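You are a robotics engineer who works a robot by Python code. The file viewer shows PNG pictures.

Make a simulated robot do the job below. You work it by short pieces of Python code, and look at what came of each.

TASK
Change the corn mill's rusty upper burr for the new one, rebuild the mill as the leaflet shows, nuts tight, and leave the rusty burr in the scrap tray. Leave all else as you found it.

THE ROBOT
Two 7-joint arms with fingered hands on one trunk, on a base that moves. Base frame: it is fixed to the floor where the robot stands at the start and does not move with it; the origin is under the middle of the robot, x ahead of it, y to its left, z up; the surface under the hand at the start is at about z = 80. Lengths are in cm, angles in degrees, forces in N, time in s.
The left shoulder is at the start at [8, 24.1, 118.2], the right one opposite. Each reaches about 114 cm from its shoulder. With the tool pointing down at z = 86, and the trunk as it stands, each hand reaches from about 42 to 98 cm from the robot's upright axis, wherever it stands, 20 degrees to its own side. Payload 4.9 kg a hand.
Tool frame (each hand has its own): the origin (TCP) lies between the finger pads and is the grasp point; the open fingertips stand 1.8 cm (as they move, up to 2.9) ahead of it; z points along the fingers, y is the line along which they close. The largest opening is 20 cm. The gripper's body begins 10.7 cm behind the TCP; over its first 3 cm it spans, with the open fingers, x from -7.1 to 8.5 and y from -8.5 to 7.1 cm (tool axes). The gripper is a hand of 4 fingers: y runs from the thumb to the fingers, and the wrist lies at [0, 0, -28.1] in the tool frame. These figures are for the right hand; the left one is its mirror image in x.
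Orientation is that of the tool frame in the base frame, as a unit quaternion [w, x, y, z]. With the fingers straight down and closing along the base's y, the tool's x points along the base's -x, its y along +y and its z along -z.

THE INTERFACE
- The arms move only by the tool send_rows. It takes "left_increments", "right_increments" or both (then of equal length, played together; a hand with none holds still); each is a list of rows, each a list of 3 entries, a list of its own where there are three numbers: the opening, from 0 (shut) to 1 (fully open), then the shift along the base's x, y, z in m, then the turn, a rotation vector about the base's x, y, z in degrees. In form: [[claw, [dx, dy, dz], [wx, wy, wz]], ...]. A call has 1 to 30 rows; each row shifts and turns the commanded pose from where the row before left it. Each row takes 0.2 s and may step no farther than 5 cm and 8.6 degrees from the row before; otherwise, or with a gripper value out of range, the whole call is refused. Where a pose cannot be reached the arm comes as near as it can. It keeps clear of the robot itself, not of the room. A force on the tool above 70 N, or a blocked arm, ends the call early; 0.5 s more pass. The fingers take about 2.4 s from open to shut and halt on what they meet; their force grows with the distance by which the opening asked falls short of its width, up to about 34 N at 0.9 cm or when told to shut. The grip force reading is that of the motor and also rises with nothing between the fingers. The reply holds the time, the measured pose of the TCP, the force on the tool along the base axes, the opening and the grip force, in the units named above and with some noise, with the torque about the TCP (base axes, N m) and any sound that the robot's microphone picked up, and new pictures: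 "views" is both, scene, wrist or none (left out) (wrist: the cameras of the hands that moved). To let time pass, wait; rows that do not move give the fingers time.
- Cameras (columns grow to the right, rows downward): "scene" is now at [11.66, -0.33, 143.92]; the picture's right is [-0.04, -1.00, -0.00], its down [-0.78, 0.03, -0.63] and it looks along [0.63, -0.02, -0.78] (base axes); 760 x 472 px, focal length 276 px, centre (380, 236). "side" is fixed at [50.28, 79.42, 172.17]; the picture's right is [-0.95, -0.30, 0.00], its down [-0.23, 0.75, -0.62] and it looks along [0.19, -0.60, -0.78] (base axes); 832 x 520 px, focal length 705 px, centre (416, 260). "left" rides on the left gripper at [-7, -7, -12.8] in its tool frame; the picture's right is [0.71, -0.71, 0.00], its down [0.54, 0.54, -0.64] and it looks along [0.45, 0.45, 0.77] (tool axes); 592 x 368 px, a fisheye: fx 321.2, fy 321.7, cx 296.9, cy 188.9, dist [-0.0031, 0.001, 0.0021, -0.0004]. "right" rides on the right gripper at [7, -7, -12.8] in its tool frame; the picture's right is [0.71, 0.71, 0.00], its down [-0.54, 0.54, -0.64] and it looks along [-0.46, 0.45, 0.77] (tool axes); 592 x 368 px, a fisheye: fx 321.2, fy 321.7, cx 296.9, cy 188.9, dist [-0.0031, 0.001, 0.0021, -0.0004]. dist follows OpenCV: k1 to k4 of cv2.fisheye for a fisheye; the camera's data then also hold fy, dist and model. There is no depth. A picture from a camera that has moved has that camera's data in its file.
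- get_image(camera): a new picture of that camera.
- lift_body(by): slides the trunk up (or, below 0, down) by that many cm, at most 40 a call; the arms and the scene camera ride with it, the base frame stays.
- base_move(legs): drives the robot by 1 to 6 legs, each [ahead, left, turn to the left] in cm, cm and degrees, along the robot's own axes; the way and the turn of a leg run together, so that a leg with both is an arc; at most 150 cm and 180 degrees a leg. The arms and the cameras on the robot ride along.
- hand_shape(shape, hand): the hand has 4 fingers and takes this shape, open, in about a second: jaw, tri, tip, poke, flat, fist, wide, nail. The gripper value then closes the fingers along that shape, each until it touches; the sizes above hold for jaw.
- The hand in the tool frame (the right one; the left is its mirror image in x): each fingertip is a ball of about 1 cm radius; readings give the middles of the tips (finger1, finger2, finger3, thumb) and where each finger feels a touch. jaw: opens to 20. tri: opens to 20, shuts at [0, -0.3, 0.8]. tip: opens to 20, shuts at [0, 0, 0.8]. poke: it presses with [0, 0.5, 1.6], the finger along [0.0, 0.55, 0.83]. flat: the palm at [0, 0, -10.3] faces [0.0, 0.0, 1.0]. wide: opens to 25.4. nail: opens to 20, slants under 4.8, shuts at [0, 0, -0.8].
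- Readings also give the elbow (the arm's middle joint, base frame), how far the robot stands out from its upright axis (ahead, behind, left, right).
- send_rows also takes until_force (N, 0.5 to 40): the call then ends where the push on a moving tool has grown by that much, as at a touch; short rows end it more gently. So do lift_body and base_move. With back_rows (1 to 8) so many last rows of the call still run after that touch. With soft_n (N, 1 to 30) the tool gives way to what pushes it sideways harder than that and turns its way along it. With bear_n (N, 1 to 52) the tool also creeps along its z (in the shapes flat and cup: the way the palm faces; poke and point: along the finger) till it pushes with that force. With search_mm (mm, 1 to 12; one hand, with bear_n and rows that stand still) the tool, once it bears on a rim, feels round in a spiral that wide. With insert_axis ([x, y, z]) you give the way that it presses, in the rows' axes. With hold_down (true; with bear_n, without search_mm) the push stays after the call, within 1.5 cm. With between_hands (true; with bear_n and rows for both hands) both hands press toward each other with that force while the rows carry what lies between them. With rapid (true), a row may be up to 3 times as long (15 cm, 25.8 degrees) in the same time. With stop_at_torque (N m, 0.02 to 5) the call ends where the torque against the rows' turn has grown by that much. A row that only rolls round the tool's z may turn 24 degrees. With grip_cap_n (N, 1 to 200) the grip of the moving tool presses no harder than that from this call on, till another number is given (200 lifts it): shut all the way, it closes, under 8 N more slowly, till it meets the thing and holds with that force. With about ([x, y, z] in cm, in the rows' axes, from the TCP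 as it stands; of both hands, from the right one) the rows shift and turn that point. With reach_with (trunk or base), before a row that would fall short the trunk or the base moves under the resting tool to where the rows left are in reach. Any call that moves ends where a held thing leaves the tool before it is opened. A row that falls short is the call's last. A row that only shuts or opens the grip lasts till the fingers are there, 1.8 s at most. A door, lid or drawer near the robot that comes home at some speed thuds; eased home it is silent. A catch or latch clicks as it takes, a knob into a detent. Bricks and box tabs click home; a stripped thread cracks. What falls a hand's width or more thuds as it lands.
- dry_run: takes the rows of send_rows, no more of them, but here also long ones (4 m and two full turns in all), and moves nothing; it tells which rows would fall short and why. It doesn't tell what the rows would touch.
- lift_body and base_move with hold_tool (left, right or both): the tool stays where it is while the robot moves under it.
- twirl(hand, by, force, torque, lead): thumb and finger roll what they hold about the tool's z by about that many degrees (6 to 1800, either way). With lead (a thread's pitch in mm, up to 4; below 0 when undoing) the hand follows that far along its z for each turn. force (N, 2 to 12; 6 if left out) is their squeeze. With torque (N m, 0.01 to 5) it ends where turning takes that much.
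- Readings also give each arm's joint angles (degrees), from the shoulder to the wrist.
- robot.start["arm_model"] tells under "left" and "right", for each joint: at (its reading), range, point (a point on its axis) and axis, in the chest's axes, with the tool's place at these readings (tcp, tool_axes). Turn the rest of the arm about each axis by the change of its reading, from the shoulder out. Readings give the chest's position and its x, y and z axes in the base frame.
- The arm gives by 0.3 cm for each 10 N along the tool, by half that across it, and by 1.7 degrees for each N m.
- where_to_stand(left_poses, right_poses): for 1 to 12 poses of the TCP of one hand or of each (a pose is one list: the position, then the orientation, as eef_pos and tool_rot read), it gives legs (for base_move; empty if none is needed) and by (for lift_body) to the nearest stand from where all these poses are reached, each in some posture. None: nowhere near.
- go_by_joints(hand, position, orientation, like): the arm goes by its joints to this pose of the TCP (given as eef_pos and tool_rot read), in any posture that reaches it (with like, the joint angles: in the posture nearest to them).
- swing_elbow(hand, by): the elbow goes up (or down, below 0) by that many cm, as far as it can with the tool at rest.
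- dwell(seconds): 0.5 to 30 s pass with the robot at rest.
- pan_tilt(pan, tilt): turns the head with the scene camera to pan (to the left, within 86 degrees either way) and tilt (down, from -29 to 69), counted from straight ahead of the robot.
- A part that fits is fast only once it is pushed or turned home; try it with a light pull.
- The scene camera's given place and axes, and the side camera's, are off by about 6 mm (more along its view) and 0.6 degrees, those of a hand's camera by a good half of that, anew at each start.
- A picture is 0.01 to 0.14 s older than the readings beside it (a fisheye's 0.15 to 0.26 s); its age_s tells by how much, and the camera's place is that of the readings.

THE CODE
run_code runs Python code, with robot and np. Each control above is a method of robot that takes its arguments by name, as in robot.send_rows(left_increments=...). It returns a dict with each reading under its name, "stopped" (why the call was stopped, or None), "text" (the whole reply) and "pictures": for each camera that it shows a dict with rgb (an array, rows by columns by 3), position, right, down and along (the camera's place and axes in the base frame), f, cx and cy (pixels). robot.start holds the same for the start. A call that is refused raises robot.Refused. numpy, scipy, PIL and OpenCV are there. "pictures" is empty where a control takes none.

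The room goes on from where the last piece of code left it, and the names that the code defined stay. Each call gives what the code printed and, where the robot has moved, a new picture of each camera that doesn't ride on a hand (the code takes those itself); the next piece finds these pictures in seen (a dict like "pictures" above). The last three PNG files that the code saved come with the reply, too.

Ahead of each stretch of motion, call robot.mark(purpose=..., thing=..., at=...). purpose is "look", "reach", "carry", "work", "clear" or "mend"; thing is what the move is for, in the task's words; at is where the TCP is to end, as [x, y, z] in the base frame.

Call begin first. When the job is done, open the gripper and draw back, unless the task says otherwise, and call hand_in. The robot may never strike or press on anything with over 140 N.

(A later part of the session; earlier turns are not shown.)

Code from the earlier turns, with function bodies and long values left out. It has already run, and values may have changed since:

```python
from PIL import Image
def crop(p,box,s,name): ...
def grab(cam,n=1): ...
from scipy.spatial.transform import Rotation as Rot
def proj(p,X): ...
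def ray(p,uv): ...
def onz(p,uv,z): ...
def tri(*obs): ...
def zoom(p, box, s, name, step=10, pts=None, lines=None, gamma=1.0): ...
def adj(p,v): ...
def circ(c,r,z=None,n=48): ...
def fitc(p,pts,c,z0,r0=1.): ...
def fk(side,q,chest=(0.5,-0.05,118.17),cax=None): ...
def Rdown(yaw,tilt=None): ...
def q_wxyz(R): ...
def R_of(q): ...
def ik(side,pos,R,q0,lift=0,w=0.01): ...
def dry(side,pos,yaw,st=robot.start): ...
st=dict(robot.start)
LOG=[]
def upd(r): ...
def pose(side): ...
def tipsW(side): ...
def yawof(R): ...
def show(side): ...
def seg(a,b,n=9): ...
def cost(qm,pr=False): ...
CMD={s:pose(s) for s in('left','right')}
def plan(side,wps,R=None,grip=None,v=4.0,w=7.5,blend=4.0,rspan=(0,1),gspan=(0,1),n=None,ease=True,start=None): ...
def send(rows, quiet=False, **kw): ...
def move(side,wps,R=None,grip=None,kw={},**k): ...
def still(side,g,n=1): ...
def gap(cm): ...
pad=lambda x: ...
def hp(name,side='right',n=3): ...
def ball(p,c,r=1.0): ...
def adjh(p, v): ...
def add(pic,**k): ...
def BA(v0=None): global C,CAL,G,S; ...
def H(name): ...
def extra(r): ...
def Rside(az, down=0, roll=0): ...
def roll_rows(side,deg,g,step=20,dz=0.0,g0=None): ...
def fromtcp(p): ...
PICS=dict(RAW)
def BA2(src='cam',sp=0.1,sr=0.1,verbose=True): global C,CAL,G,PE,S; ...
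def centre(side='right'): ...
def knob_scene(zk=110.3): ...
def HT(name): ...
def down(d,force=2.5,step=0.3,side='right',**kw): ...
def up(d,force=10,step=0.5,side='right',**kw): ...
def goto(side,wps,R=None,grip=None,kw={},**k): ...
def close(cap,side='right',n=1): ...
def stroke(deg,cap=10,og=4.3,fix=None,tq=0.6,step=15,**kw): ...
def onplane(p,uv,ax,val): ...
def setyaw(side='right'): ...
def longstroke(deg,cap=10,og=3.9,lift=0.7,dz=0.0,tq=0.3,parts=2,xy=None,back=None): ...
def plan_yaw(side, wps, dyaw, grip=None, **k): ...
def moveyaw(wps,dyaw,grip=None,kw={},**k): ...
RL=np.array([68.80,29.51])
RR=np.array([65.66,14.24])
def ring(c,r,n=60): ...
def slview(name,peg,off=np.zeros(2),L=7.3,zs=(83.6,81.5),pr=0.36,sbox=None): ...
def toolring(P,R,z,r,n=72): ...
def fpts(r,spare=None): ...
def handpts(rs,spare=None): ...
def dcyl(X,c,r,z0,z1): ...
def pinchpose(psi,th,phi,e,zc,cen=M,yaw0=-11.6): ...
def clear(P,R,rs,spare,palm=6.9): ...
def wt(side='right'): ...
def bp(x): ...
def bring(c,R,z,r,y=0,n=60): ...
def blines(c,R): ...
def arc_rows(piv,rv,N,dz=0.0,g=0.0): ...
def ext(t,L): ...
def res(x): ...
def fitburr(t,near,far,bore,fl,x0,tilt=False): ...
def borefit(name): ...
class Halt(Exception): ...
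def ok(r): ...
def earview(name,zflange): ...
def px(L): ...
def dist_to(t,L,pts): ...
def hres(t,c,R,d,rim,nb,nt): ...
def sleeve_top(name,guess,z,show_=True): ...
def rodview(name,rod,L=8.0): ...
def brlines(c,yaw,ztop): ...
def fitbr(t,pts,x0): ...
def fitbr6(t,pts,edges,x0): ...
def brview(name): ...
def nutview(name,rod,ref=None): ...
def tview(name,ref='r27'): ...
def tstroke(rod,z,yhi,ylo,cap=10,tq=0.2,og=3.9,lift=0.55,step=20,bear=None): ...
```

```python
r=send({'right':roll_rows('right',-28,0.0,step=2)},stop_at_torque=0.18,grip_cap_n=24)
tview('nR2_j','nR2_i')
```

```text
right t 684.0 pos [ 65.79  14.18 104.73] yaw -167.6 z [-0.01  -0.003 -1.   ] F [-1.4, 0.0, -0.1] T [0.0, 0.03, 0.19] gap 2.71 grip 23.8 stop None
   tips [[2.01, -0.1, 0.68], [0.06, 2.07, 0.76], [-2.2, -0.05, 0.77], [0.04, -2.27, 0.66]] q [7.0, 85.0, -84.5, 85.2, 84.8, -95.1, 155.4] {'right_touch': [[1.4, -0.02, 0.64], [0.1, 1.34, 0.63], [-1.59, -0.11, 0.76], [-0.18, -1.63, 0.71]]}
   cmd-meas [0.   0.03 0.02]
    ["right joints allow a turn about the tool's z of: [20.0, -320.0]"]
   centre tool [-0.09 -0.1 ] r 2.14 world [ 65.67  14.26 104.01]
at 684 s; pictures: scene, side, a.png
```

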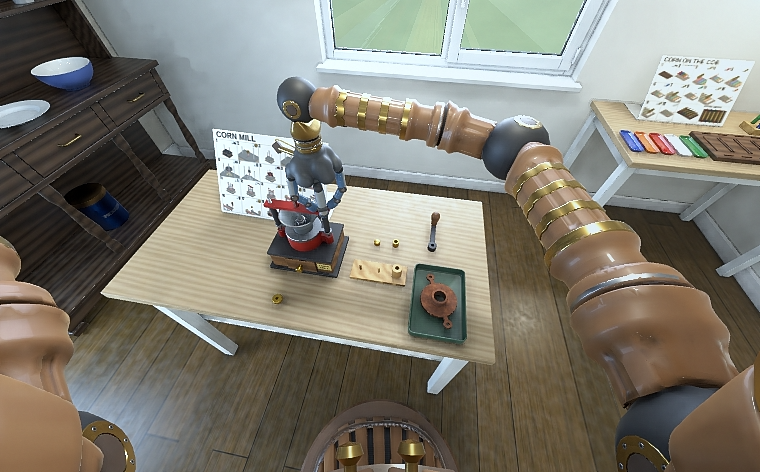

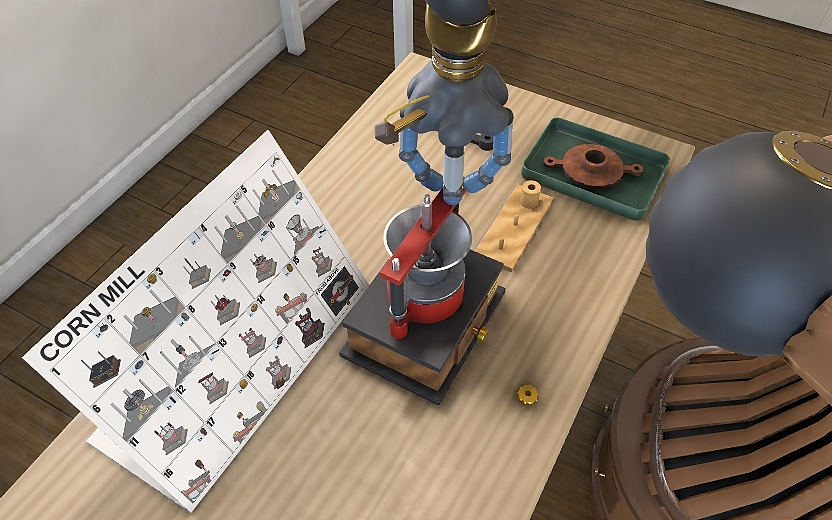

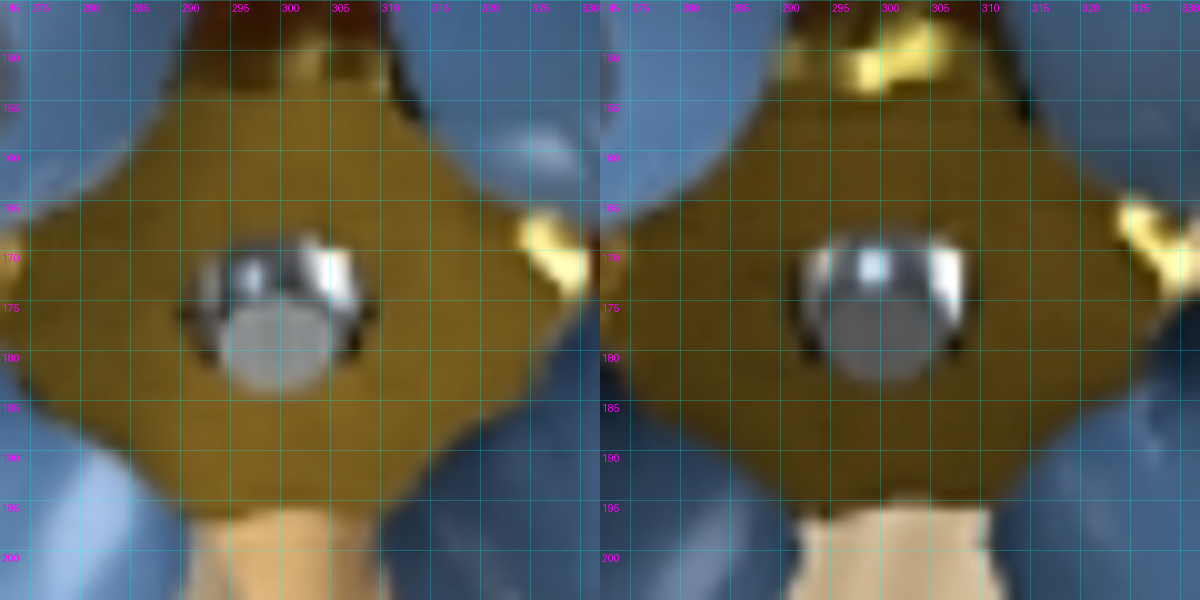

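```python
print(LOG[-1].keys())
for i,l in enumerate(LOG):
    if 'right_eef_pos' not in l: continue
    p=np.array(l['right_eef_pos'])
    if abs(p[2]-105.2)<0.9 and (np.hypot(*(p[:2]-RR))<0.6 or np.hypot(*(p[:2]-RL))<0.6) and l['time_s']<330:
        q=l['right_tool_rot']; y=yawof(Rot.from_quat([q[1],q[2],q[3],q[0]]))
        print(i,l['time_s'],p,'%.1f'%y,l['right_ft_torque'],l['right_wrist_force'],l['right_finger_force'],(l['stopped'] or '')[:70],l.get('heard',''))
```

```text
dict_keys(['stopped', 'text', 'time_s', 'left_eef_pos', 'left_tool_rot', 'left_wrist_force', 'left_ft_torque', 'left_finger_gap', 'left_finger_force', 'left_shape', 'left_fingertips', 'left_joint angles', 'left_elbow', 'right_eef_pos', 'right_tool_rot', 'right_wrist_force', 'right_ft_torque', 'right_finger_gap', 'right_finger_force', 'right_shape', 'right_fingertips', 'right_touch', 'right_joint angles', 'right_elbow', "right joints allow a turn about the tool's z of", 'trunk travel left (down, up)', 'robot x, y, heading', 'stands out', 'chest position', 'chest axes', 'head pan, tilt'])
47 98.6 [ 65.62  14.16 104.88] -85.9 [0.01, -0.02, -0.01] [0.6, 0.3, -0.6] 0.2  
48 100.9 [ 65.68  14.12 104.85] -85.9 [0.05, 0.01, -0.05] [1.7, 2.4, 0.0] 17.5  
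49 101.9 [ 65.69  14.09 104.85] -76.2 [0.07, -0.08, -0.12] [2.9, 3.9, -3.2] 18.3  
50 102.8 [ 65.72  14.07 104.85] -66.6 [0.1, -0.02, -0.32] [1.8, 3.4, 0.5] 17.8  
51 103.7 [ 65.79  14.09 104.75] -54.3 [-0.02, 0.06, -0.06] [0.8, 4.0, 0.7] 17.8  
52 105.1 [ 65.53  14.33 104.9 ] -28.0 [-0.01, -0.03, 0.02] [-4.5, 5.3, 0.1] 18.2  
53 109.7 [ 65.51  14.16 104.89] -85.9 [0.04, 0.04, -0.01] [0.7, 0.6, -0.3] 6.9  
54 110.9 [ 65.53  14.21 104.87] -27.7 [0.05, 0.0, -0.04] [1.9, 3.7, 0.8] 9.6  
55 115.2 [ 65.62  14.12 104.84] -86.3 [-0.02, 0.05, 0.03] [-0.9, 0.7, 0.9] 7.2  
56 116.5 [ 65.74  14.15 104.88] -27.5 [-0.01, 0.0, -0.03] [-0.5, -0.3, -0.3] 9.4  
57 119.8 [ 65.74  14.14 104.93] -86.1 [-0.01, -0.03, 0.03] [2.0, 0.5, -0.3] 7.0  
58 121.2 [ 65.8   14.23 105.  ] -27.7 [0.0, 0.01, -0.05] [0.5, 1.6, 0.2] 7.7  
59 122.9 [ 65.66  14.27 105.  ] 62.1 [-0.02, -0.02, -0.07] [-0.8, 2.9, -0.2] 10.0  
60 124.4 [ 65.56  14.25 105.08] 150.2 [0.03, 0.02, -0.04] [-3.1, 2.0, 0.2] 9.7  
61 125.8 [ 65.56  14.24 105.09] 150.2 [0.02, 0.0, -0.03] [-1.1, -0.5, -0.4] 10.9 stopped in row 4 (right hand): the force on the tool changed by as muc 
62 131.8 [ 65.61  14.21 104.98] -169.8 [-0.05, 0.01, -0.03] [-0.8, 0.3, -0.2] 7.2  
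63 133.9 [ 65.73  14.2  105.08] -9.5 [-0.02, -0.01, -0.04] [1.3, 2.8, 0.5] 10.1  
64 135.9 [ 65.6   14.17 105.01] 150.6 [0.04, 0.02, -0.02] [-1.5, 0.8, 2.4] 9.5  
65 142.0 [ 65.55  14.16 105.08] -169.8 [0.0, 0.01, -0.03] [-0.9, -1.0, 0.1] 10.3  
66 144.1 [ 65.61  14.3  105.11] -9.5 [0.05, -0.04, -0.04] [1.5, 3.9, 2.5] 9.7  
67 146.1 [ 65.64  14.11 105.14] 150.5 [0.01, 0.03, -0.03] [-1.4, -0.5, 1.9] 9.8  
68 152.0 [ 65.69  14.12 105.09] -169.8 [0.07, 0.0, -0.02] [1.3, 1.3, -0.4] 7.1  
69 154.0 [ 65.68  14.13 105.14] -9.4 [-0.01, 0.05, -0.05] [0.0, 0.5, -0.3] 9.5  
70 156.1 [ 65.7   14.11 105.14] 150.1 [0.04, -0.05, -0.08] [0.5, -0.2, 1.9] 8.3  
71 162.1 [ 65.73  14.18 105.36] -170.0 [0.03, -0.05, -0.02] [1.1, 0.9, -0.1] 7.2  
72 165.8 [ 65.68  14.17 105.41] 150.5 [-0.02, -0.04, 0.0] [0.8, -0.1, 0.6] 6.4  
73 171.8 [ 65.65  14.24 105.51] -170.1 [0.01, 0.03, 0.02] [0.3, 0.3, -0.5] 7.3  
74 175.5 [ 65.59  14.23 105.57] 150.0 [0.0, 0.01, -0.03] [0.1, 0.0, -1.3] 10.1  
75 181.2 [ 65.72  14.27 105.59] -170.4 [0.0, -0.02, 0.02] [-0.1, 1.5, -0.2] 7.0  
76 184.9 [ 65.72  14.25 105.6 ] 150.3 [0.03, 0.01, 0.01] [0.6, 1.0, -1.2] 7.4  
77 191.3 [ 65.78  14.27 105.74] -170.0 [0.02, 0.03, -0.01] [-0.4, 0.9, -0.4] 8.0  
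78 195.0 [ 65.76  14.25 105.78] 150.2 [0.07, -0.01, -0.01] [0.3, 2.0, 0.3] 10.0  
79 201.8 [ 65.71  14.25 105.93] -170.4 [0.01, 0.0, -0.01] [0.3, -0.6, 3.0] 6.8  
81 210.7 [ 65.7   14.19 104.98] 150.2 [-0.01, -0.01, 0.0] [0.2, -0.4, 0.3] 0.0  
82 211.2 [ 65.8   14.2  105.09] 150.2 [-0.01, -0.01, 0.01] [-0.2, 0.1, 0.4] 0.1  
83 212.5 [ 65.8   14.2  105.04] 150.2 [-0.01, 0.02, -0.01] [-0.3, 0.1, -0.5] 11.8  
90 230.7 [ 68.87  29.72 104.9 ] -174.0 [0.0, 0.04, 0.03] [0.6, 0.2, 0.7] 0.0  
91 232.7 [ 68.86  29.72 104.86] -174.0 [-0.03, -0.03, -0.05] [1.7, 1.5, -0.3] 12.7  
92 233.8 [ 68.98  29.85 104.92] -158.4 [-0.04, 0.03, -0.31] [1.7, 3.0, 0.1] 18.3  
93 234.7 [ 68.63  29.71 104.9 ] -150.2 [0.04, -0.05, -0.06] [-5.3, 1.2, -0.4] 18.4  
94 235.5 [ 68.67  29.72 104.91] -138.3 [0.0, 0.03, -0.03] [-6.1, 0.7, -0.1] 17.8  
95 238.8 [ 68.93  29.64 105.1 ] -137.9 [0.01, -0.02, 0.04] [-0.6, -1.1, -0.6] 9.5  
96 242.0 [ 68.83  29.46 105.04] 137.2 [0.0, 0.02, -0.04] [-1.9, -1.4, 0.4] 8.9  
97 248.0 [ 68.88  29.59 105.08] -174.0 [0.02, 0.03, 0.01] [0.5, -0.1, -0.1] 9.0  
98 251.9 [ 69.02  29.57 105.01] 137.2 [0.06, -0.03, -0.04] [-0.7, -0.5, 2.2] 9.6  
99 257.7 [ 68.89  29.53 105.14] -173.9 [-0.02, 0.01, -0.02] [-1.7, 0.0, 1.5] 6.2  
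100 261.5 [ 68.86  29.43 105.21] 137.4 [0.02, 0.03, -0.02] [1.1, -1.1, 3.1] 8.8  
101 268.3 [ 68.83  29.47 105.16] -173.9 [0.02, 0.01, 0.01] [-0.8, -0.7, 0.1] 6.2  
102 272.0 [ 68.82  29.45 105.23] 137.3 [-0.04, 0.03, -0.06] [-2.5, -1.6, 1.2] 9.1  
103 273.1 [ 68.94  29.44 105.19] 137.0 [-0.04, 0.01, -0.05] [-3.1, -1.5, -0.3] 9.1 stopped in row 3 (right hand): the force on the tool changed by as muc 
104 279.0 [ 68.74  29.51 105.27] -173.8 [-0.03, 0.01, -0.01] [-0.4, -1.5, 0.0] 9.3  
105 282.7 [ 68.81  29.59 105.43] 137.3 [-0.03, 0.04, -0.01] [-1.7, -1.7, 0.0] 8.9
at 684 s; pictures: none, as the robot has not moved
```

```python
r=send({'right':roll_rows('right',-11,0.0,step=2)},stop_at_torque=0.2)
tview('nR2_k','nR2_j')
box=(262,135,342,210)
im=Image.new('RGB',(640*3,600))
for i,k in enumerate(['nR2_i','nR2_j','nR2_k']): im.paste(zoom(PICS[k],box,8,None,step=10,gamma=0.6),(640*i,0))
im.save('a.png')
```

```text
right t 686.3 pos [ 65.77  14.18 104.75] yaw -178.6 z [-0.008 -0.    -1.   ] F [-0.9, -1.3, 0.0] T [-0.03, 0.02, 0.17] gap 2.71 grip 23.7 stop None
   tips [[2.02, 0.09, 0.72], [-0.01, 2.08, 0.67], [-2.2, -0.05, 0.77], [0.04, -2.27, 0.66]] q [7.2, 85.8, -84.7, 85.6, 85.6, -94.8, 166.6] {'right_touch': [[1.35, 0.12, 0.73], [0.09, 1.43, 0.73], [-1.55, -0.05, 0.82], [-0.12, -1.47, 0.69]]}
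   cmd-meas [0.02 0.03 0.  ]
    ["right joints allow a turn about the tool's z of: [0.0, -330.0]"]
   centre tool [-0.08 -0.1 ] r 2.15 world [ 65.68  14.28 104.05]
at 686 s; pictures: scene, side, a.png
```

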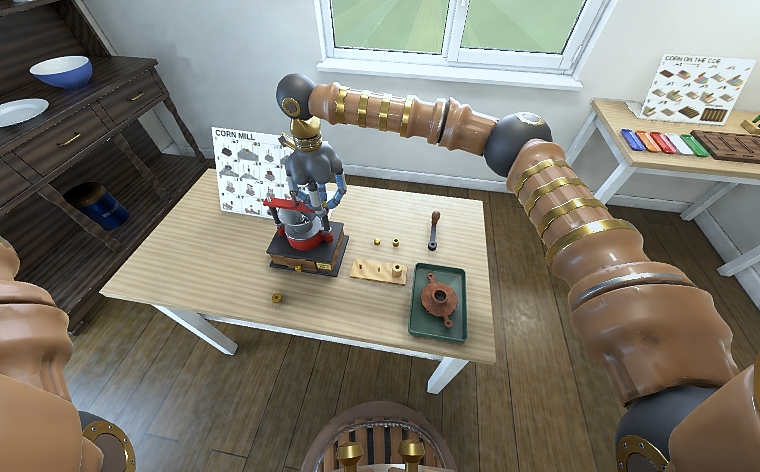

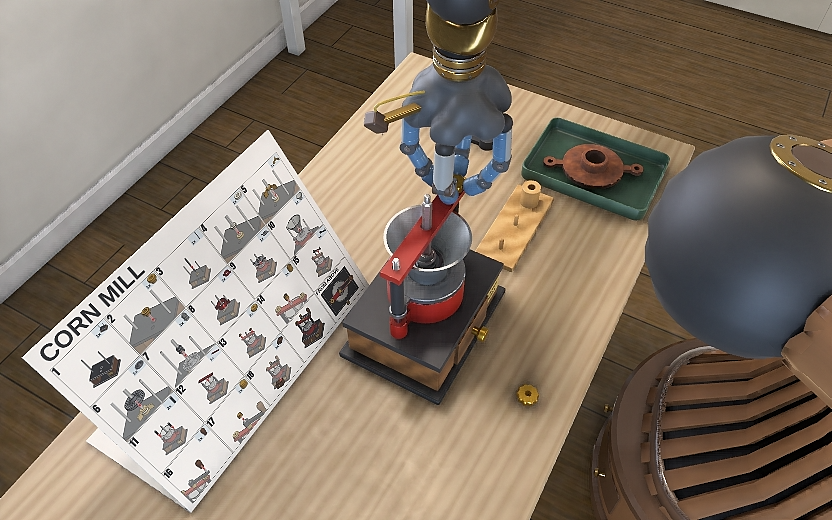

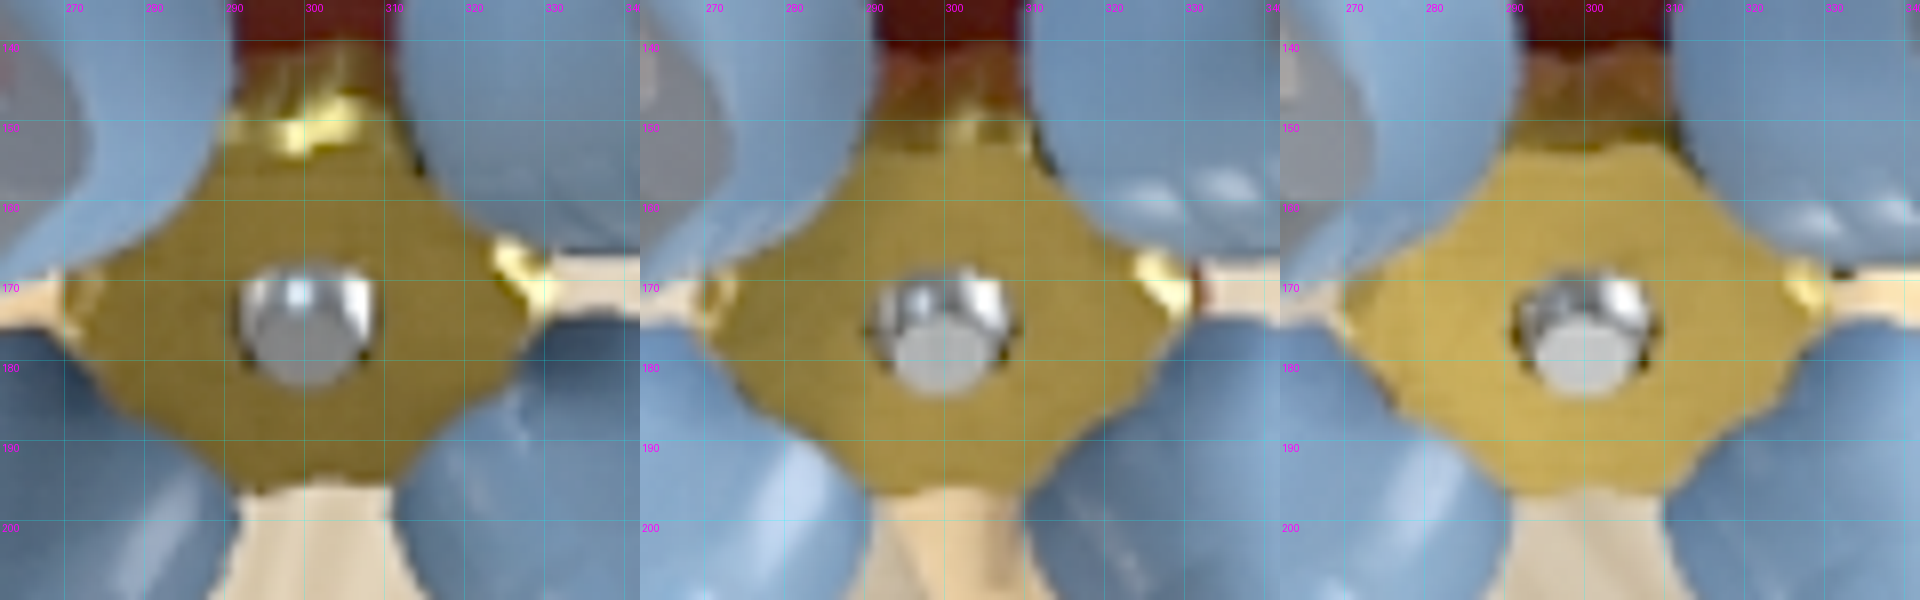

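```python
def regrip(rod,z,yhi,cap,og=3.9,lift=0.55):
    y0=yawof(CMD['right'][1]); back=(yhi-y0)%360
    rows=still('right',gap(og),1)+[[gap(og),[0,0,lift/100],[0,0,0]]]+roll_rows('right',back,gap(og),step=23.5)
    ok(send({'right':rows},quiet=True))
    P,Rm=pose('right'); CMD['right']=(P,Rm)
    d=np.array([rod[0],rod[1],z])-P; rv=np.degrees((Rdown(yhi)*Rm.inv()).as_rotvec())
    rows=[[gap(og),[float(x) for x in d/100],[float(x) for x in rv]]]+still('right',0.0,3)
    ok(send({'right':rows},grip_cap_n=cap,quiet=True)); print('regrip',pose('right')[0],'F',st['right_wrist_force'],'T',st['right_ft_torque'],'grip',st['right_finger_force']); centre()
def turnparts(n,deg,step,tmax):
    for i in range(n):
        t0=st['right_ft_torque'][2]
        r=send({'right':roll_rows('right',deg,0.0,step=step)},stop_at_torque=float(max(0.08,tmax+0.03-max(t0,0))),quiet=True)
        print(i,'yaw %.1f'%yawof(pose('right')[1]),'z',pose('right')[0][2],'T',st['right_ft_torque'],'F',st['right_wrist_force'],'grip',st['right_finger_force'],r['stopped'],r.get('heard'))
        if r['stopped'] or 'heard' in r or st['right_ft_torque'][2]>=tmax: break
try:
    regrip(RR,104.9,33,24)
    hp('nR2_l')
    turnparts(5,-20,5,0.33)
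except Halt as e: print('HALT',e)
hp('nR2_m')
box=(262,135,342,210)
im=Image.new('RGB',(640*3,600))
for i,k in enumerate(['r27','nR2_l','nR2_m']): im.paste(zoom(PICS[k],box,8,None,step=10,gamma=0.6),(640*i,0))
im.save('a.png')
```

```text
regrip [ 65.64  14.34 104.76] F [0.6, -0.5, 0.2] T [-0.04, -0.05, -0.02] grip 23.9
   centre tool [-0.03 -0.08] r 2.13 world [ 65.71  14.28 103.96]
0 yaw 13.3 z 104.83 T [-0.04, 0.02, 0.23] F [3.2, 3.8, -1.2] grip 24.0 None None
1 yaw -6.7 z 104.83 T [0.03, -0.01, 0.33] F [3.2, 0.9, -0.8] grip 24.3 None None
at 695 s; pictures: scene, side, a.png
```

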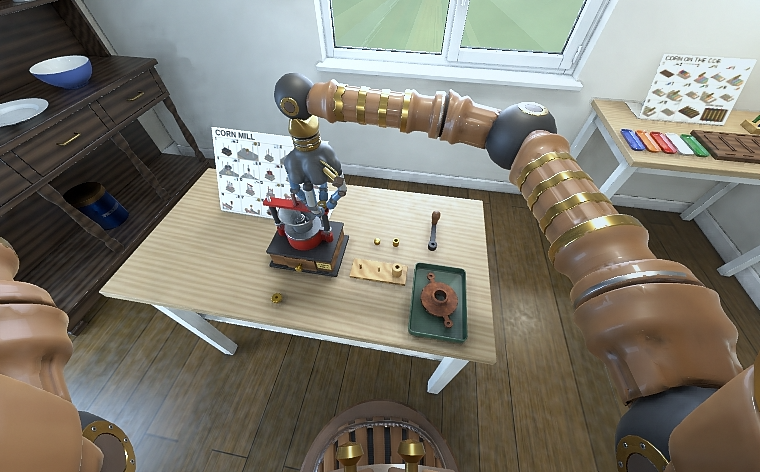

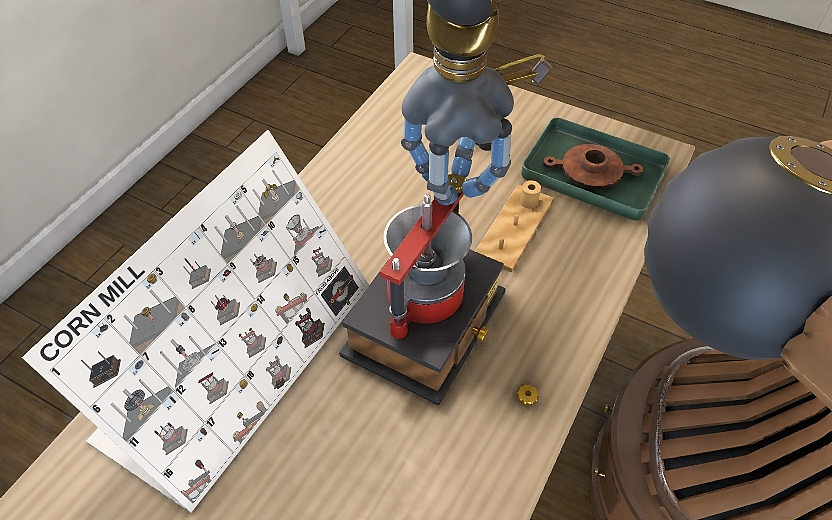

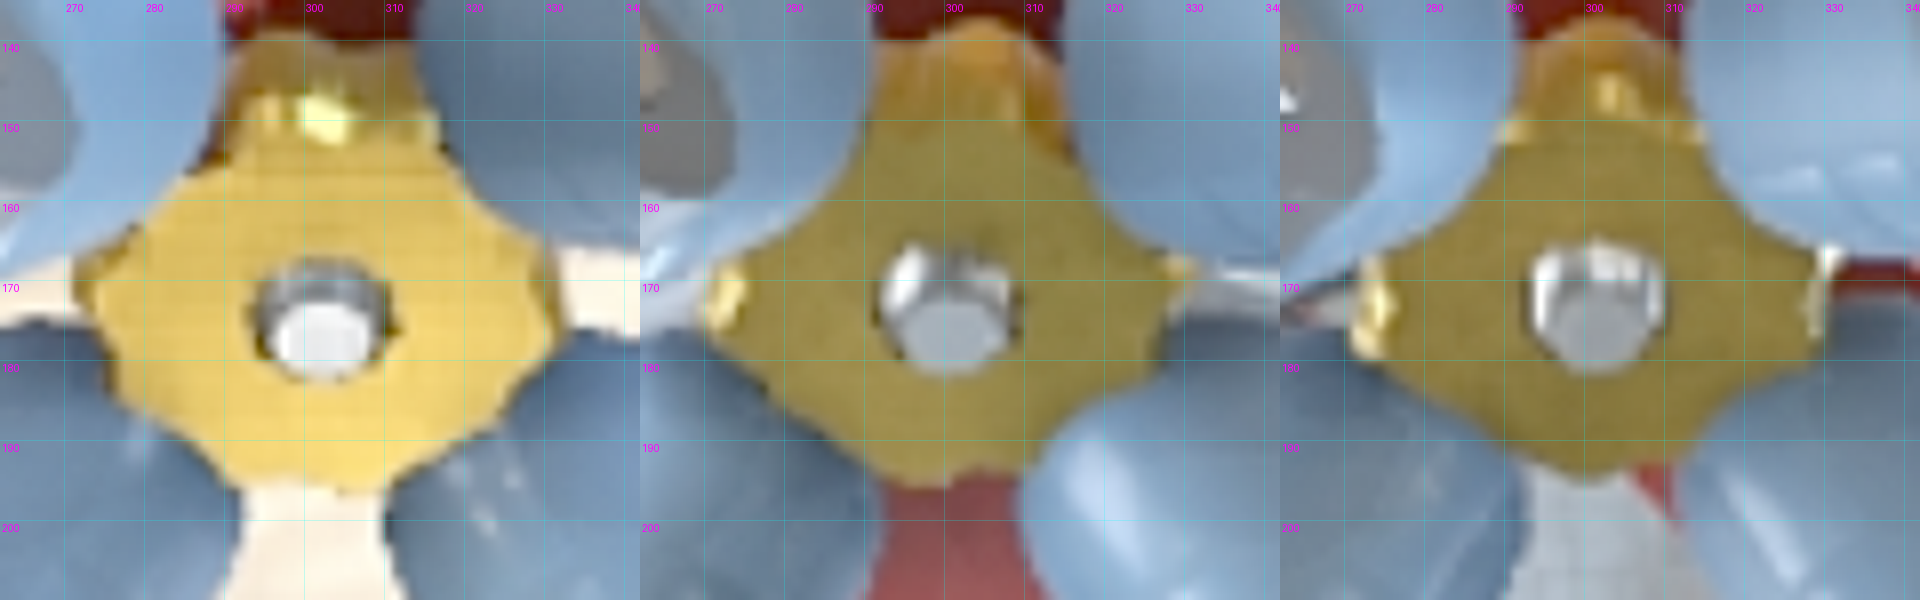

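```python
turnparts(1,-10,2,0.45)
hp('nR2_n')
im=Image.new('RGB',(640*3,600))
for i,k in enumerate(['nR2_l','nR2_m','nR2_n']): im.paste(zoom(PICS[k],box,8,None,step=10,gamma=0.6),(640*i,0))
im.save('a.png'); show('right')
```

```text
0 yaw -12.3 z 104.82 T [-0.05, -0.02, 0.39] F [0.6, -1.4, -0.6] grip 23.3 stopped in row 5 (right hand): the torque grew by the amount asked; the commanded pose is now the measured one None
right t 696.5 pos [ 65.8   14.26 104.82] yaw -12.3 z [-0.002 -0.004 -1.   ] F [0.6, -1.4, -0.6] T [-0.05, -0.02, 0.39] gap 2.47 grip 23.3 stop stopped in row 5 (right hand): the torque grew by the amount asked; the commanded pose is now the measured one
   tips [[2.11, -0.08, 0.81], [0.26, 2.16, 0.72], [-2.05, -0.43, 0.69], [0.06, -2.2, 0.77]] q [7.1, 87.7, -86.7, 85.6, 87.4, -93.1, 0.6] {'right_touch': [[1.45, -0.26, 0.81], [0.06, 1.41, 0.68], [-1.34, -0.33, 0.65], [0.05, -1.55, 0.75]]}
at 696 s; pictures: scene, side, a.png
```

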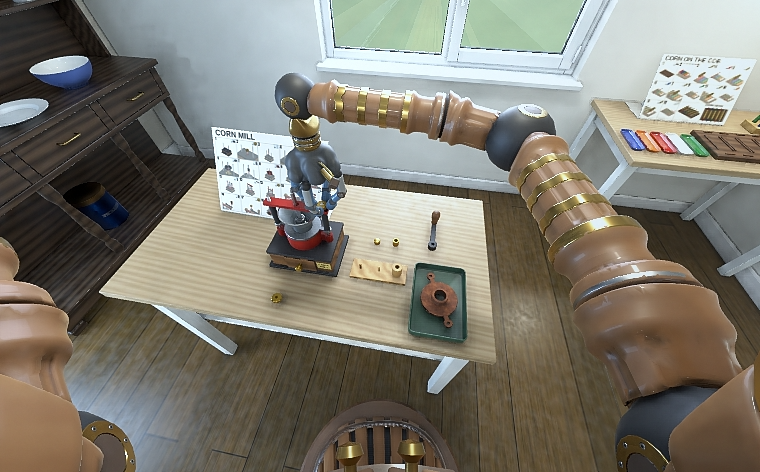

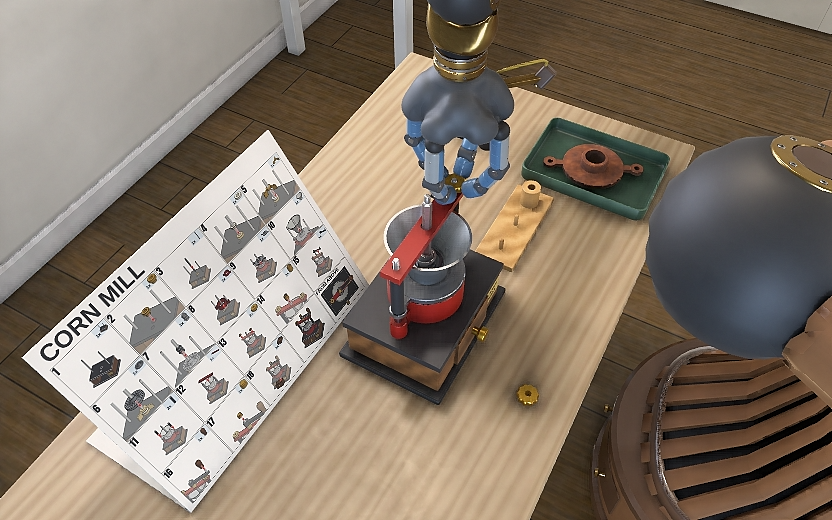

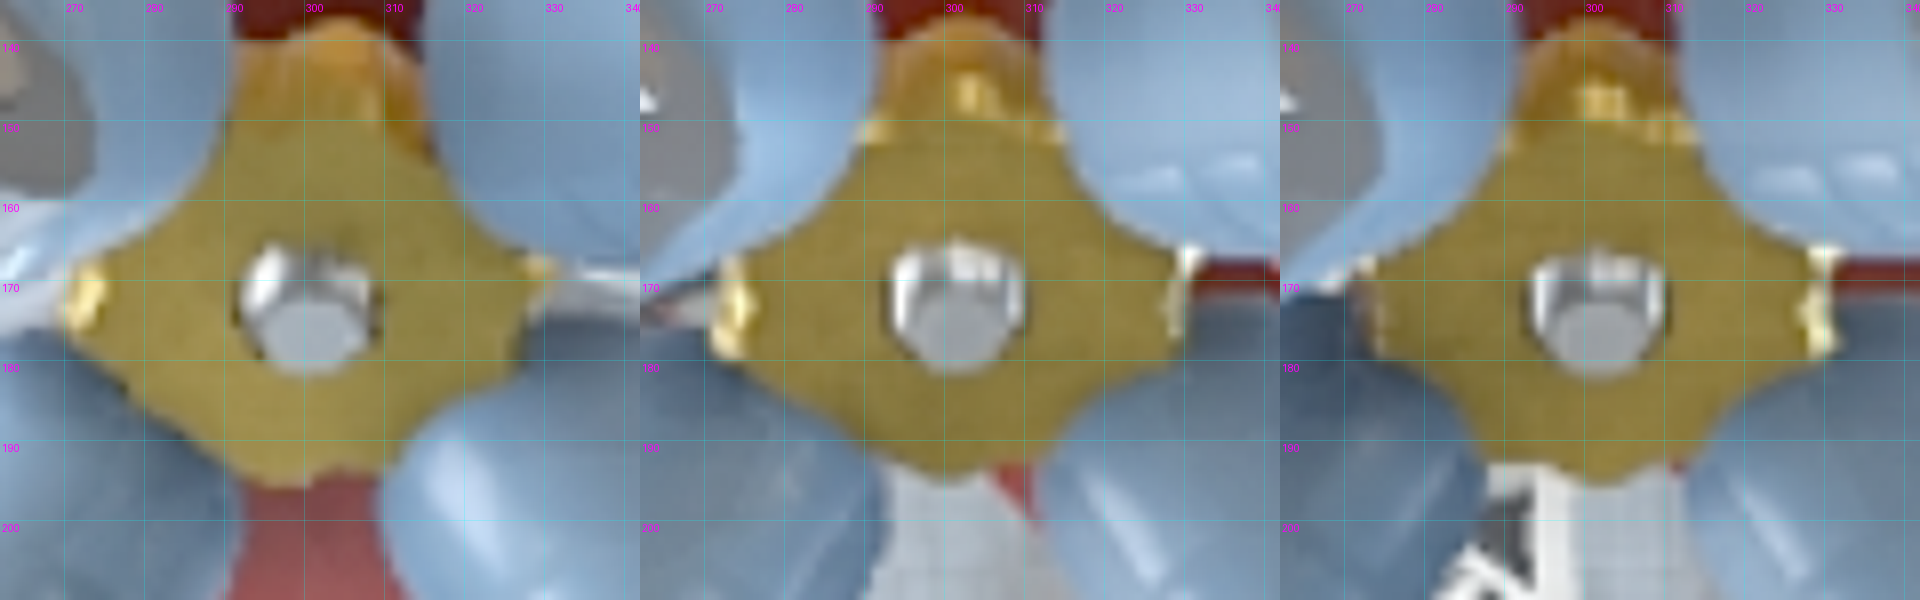

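```python
s=grab('side',8)
box=(375,245,425,345)
im=Image.new('RGB',(450*3,900))
for i,a in enumerate([PICS['s5'],PICS['s_br_seated'],s]): im.paste(zoom(a,box,9,None,step=5),(450*i,0))
im.save('a.png')
box=(405,190,485,330)
im=Image.new('RGB',(560*3,980))
for i,a in enumerate([PICS['s5'],PICS['s_br_seated'],s]): im.paste(zoom(a,box,7,None,step=10),(560*i,0))
im.save('b.png')
```

```text
at 696 s; pictures: a.png, b.png
```

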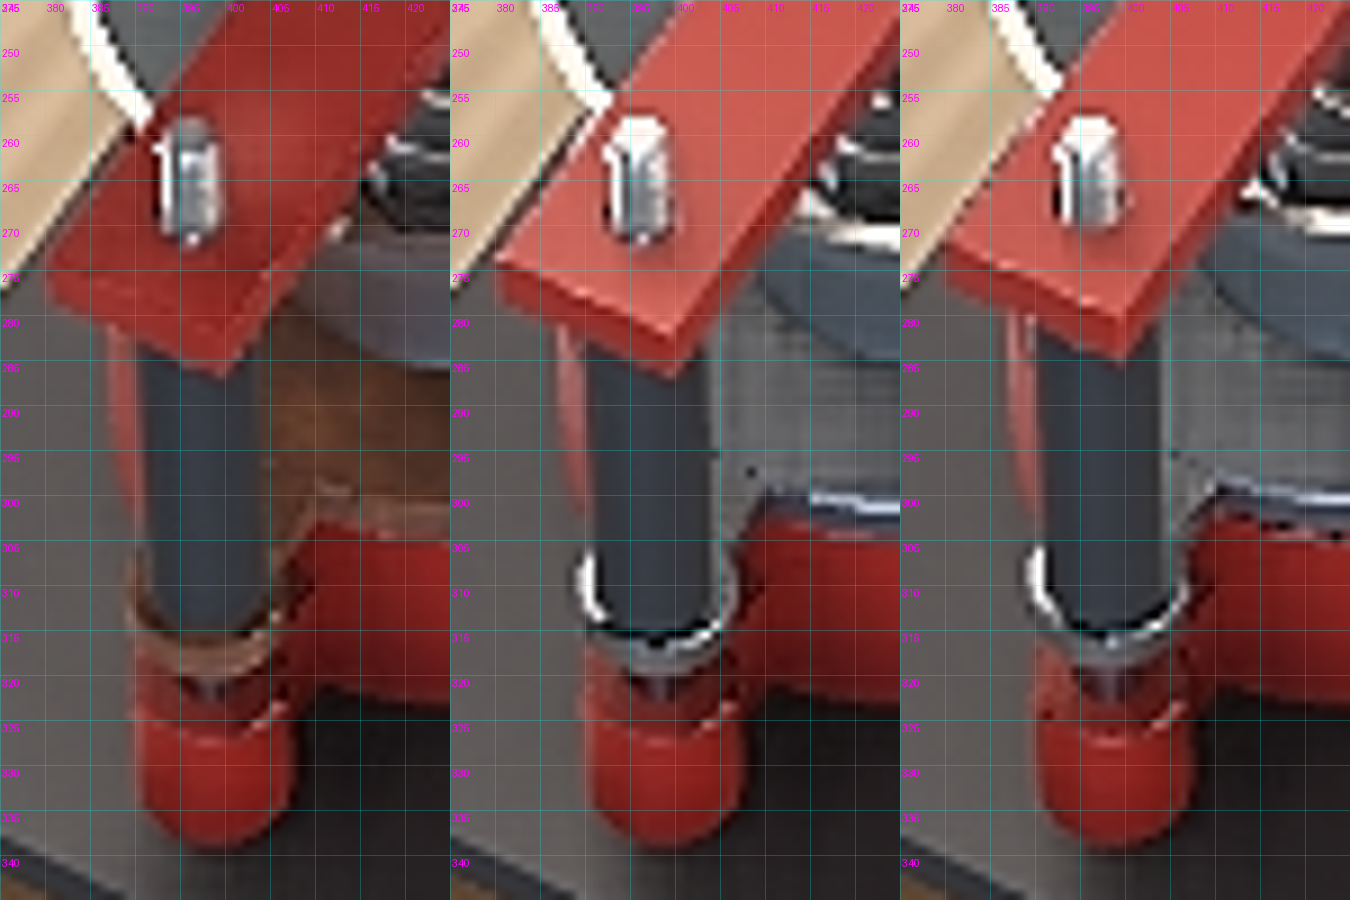

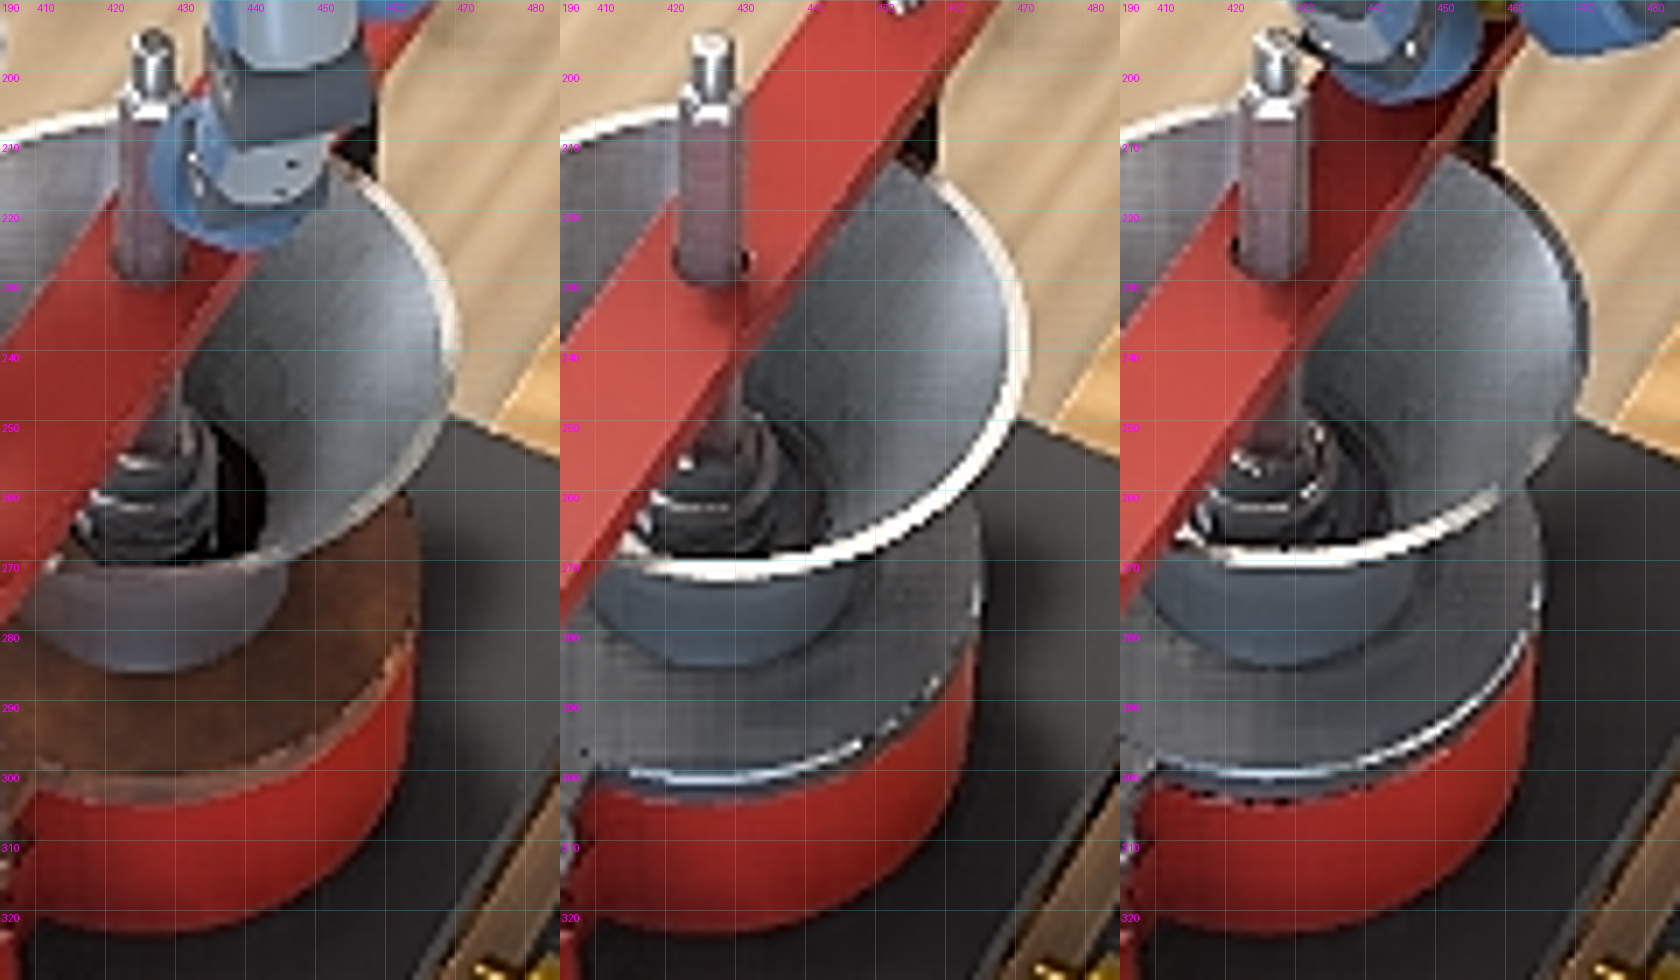

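```python
robot.mark(purpose='mend',thing='thumb nut',at=[65.66,14.24,104.85])
setyaw()
r=send({'right':roll_rows('right',135,0.0,step=15)},stop_at_torque=1.2)
s=grab('side',8); hp('nR2_o')
box=(375,245,425,345)
im=Image.new('RGB',(450*3+640,900))
for i,a in enumerate([PICS['s5'],PICS['s_br_seated'],s]): im.paste(zoom(a,box,9,None,step=5),(450*i,0))
im.paste(zoom(PICS['nR2_o'],(262,135,342,210),8,None,step=10,gamma=0.6),(1350,0))
im.save('a.png')
```

```text
right t 698.6 pos [ 65.84  14.44 104.87] yaw 121.8 z [-0.006 -0.006 -1.   ] F [6.5, 4.1, 0.2] T [-0.03, 0.06, -0.06] gap 2.42 grip 24.7 stop None
   tips [[1.96, -0.7, 0.67], [0.1, 2.25, 0.84], [-2.07, -0.24, 0.63], [-0.02, -1.9, 0.68]] q [7.0, 88.8, -88.0, 85.3, 88.6, -92.0, -133.6] {'right_touch': [[1.45, -0.52, 0.66], [0.1, 1.75, 0.8], [-1.4, 0.04, 0.63], [0.03, -1.22, 0.71]]}
   cmd-meas [-0.04 -0.18 -0.05]
    ["right joints allow a turn about the tool's z of: [310.0, -30.0]"]
at 699 s; pictures: scene, side, a.png
```

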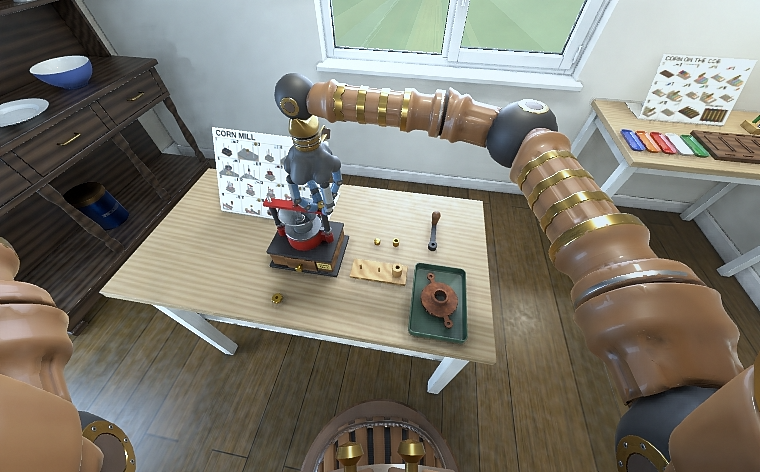

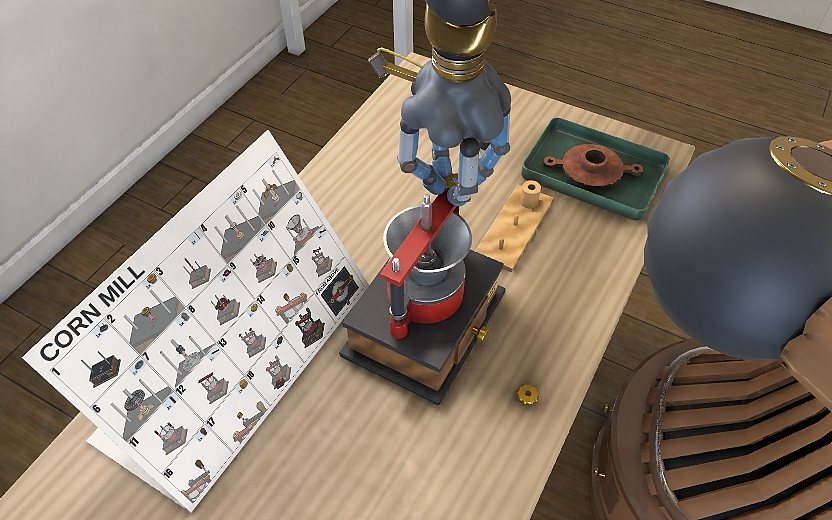

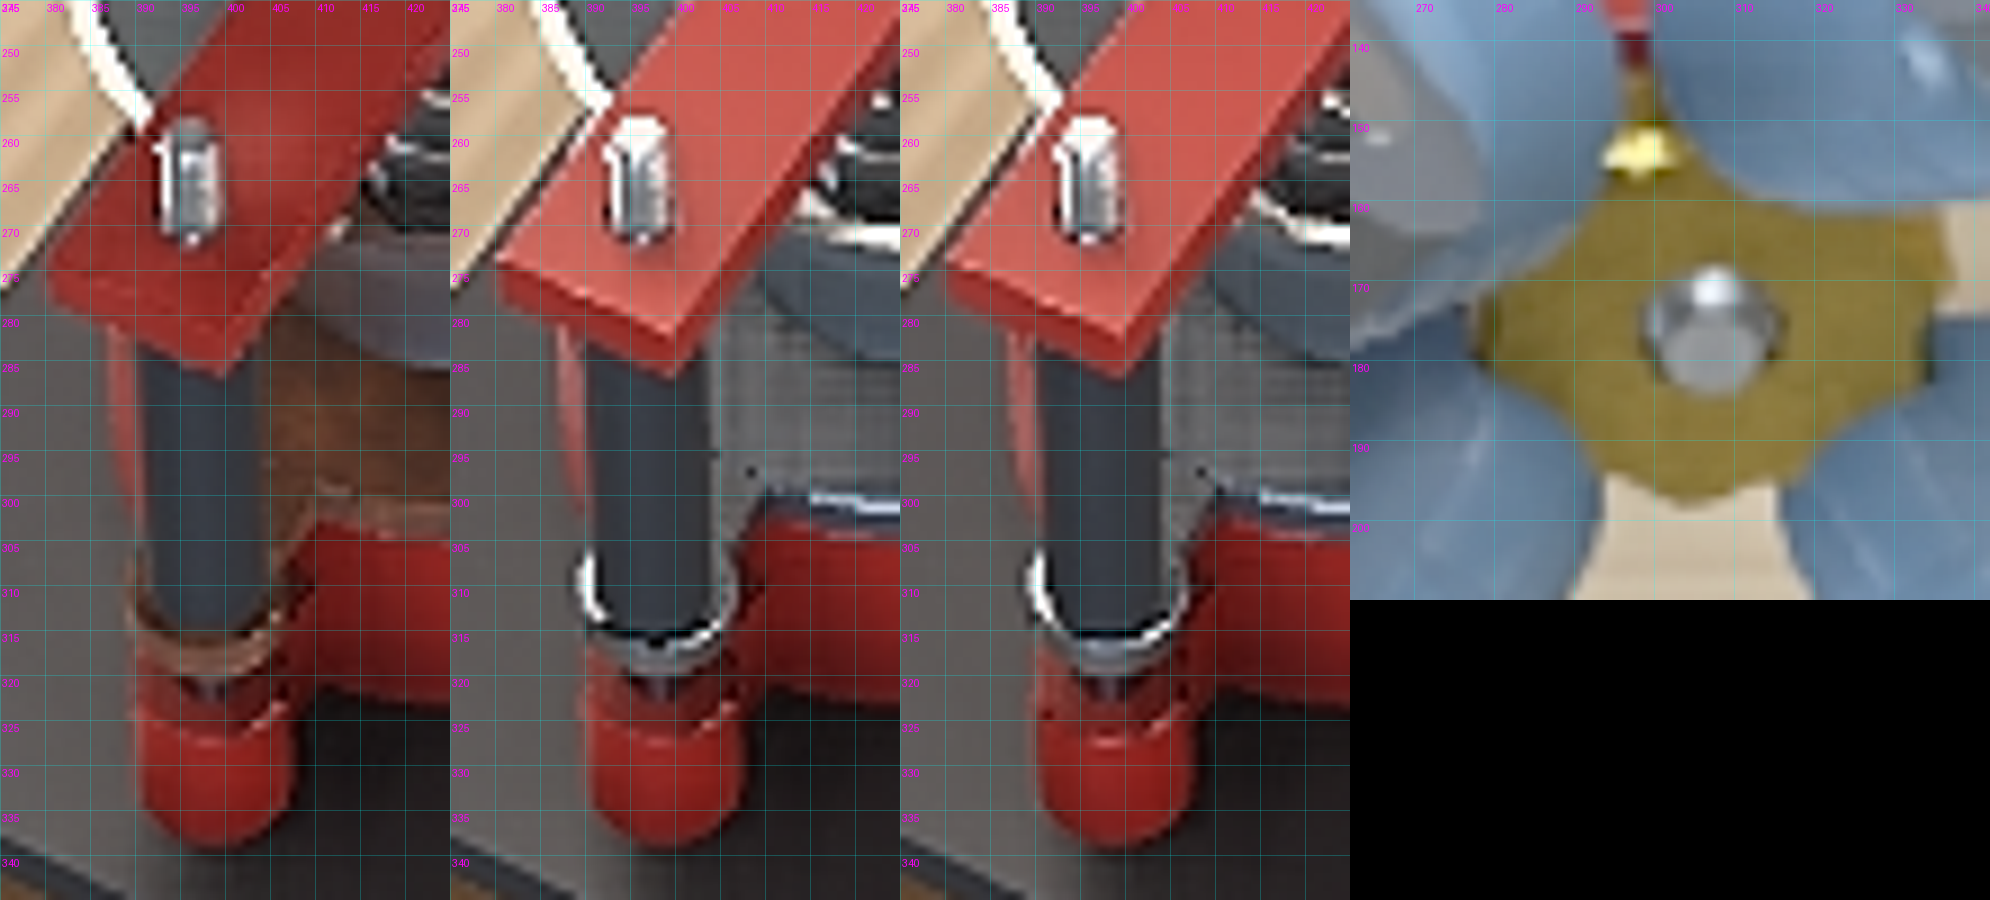

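```python
try:
    robot.mark(purpose='clear',thing='thumb nut',at=[65.7,14.25,110])
    ok(send({'right':still('right',gap(4.2),1)+[[gap(4.2),[0,0,0.01],[0,0,0]]]},quiet=True))
    P,Rm=pose('right'); CMD['right']=(P,Rm)
    robot.mark(purpose='reach',thing='thumb nut',at=[49.68,29.93,82.05])
    ok(move('right',[[65.7,14.25,112],[52,26,110],[49.68,29.93,98],[49.68,29.93,85]],Rdown(33),gap(4.6),v=4.5,blend=[3,7,5],rspan=(0.12,0.8)))
except Halt as e: print('HALT',e)
hp('nL2_a'); t=HT('nL2_a')
zoom(t,(255,100,350,195),9,'a.png',step=5,lines=[ring([49.68,29.93,81.9],0.45)])
```

```text
right t 706.0 pos [49.8  29.85 84.95] yaw 33.4 z [-0.007 -0.006 -1.   ] F [-0.9, -0.2, -0.3] T [0.01, -0.01, -0.02] gap 4.52 grip 0.2 stop None
   tips [[3.21, 0.05, 0.81], [0.05, 3.33, 0.77], [-3.33, -0.02, 0.84], [0.02, -3.18, 0.88]] q [-12.1, 76.7, -98.9, 81.5, 78.1, -79.6, -27.6] {}
   cmd-meas [-0.12  0.08  0.05]
    ["right joints allow a turn about the tool's z of: [230.0, -140.0]"]
at 706 s; pictures: scene, side, a.png
```

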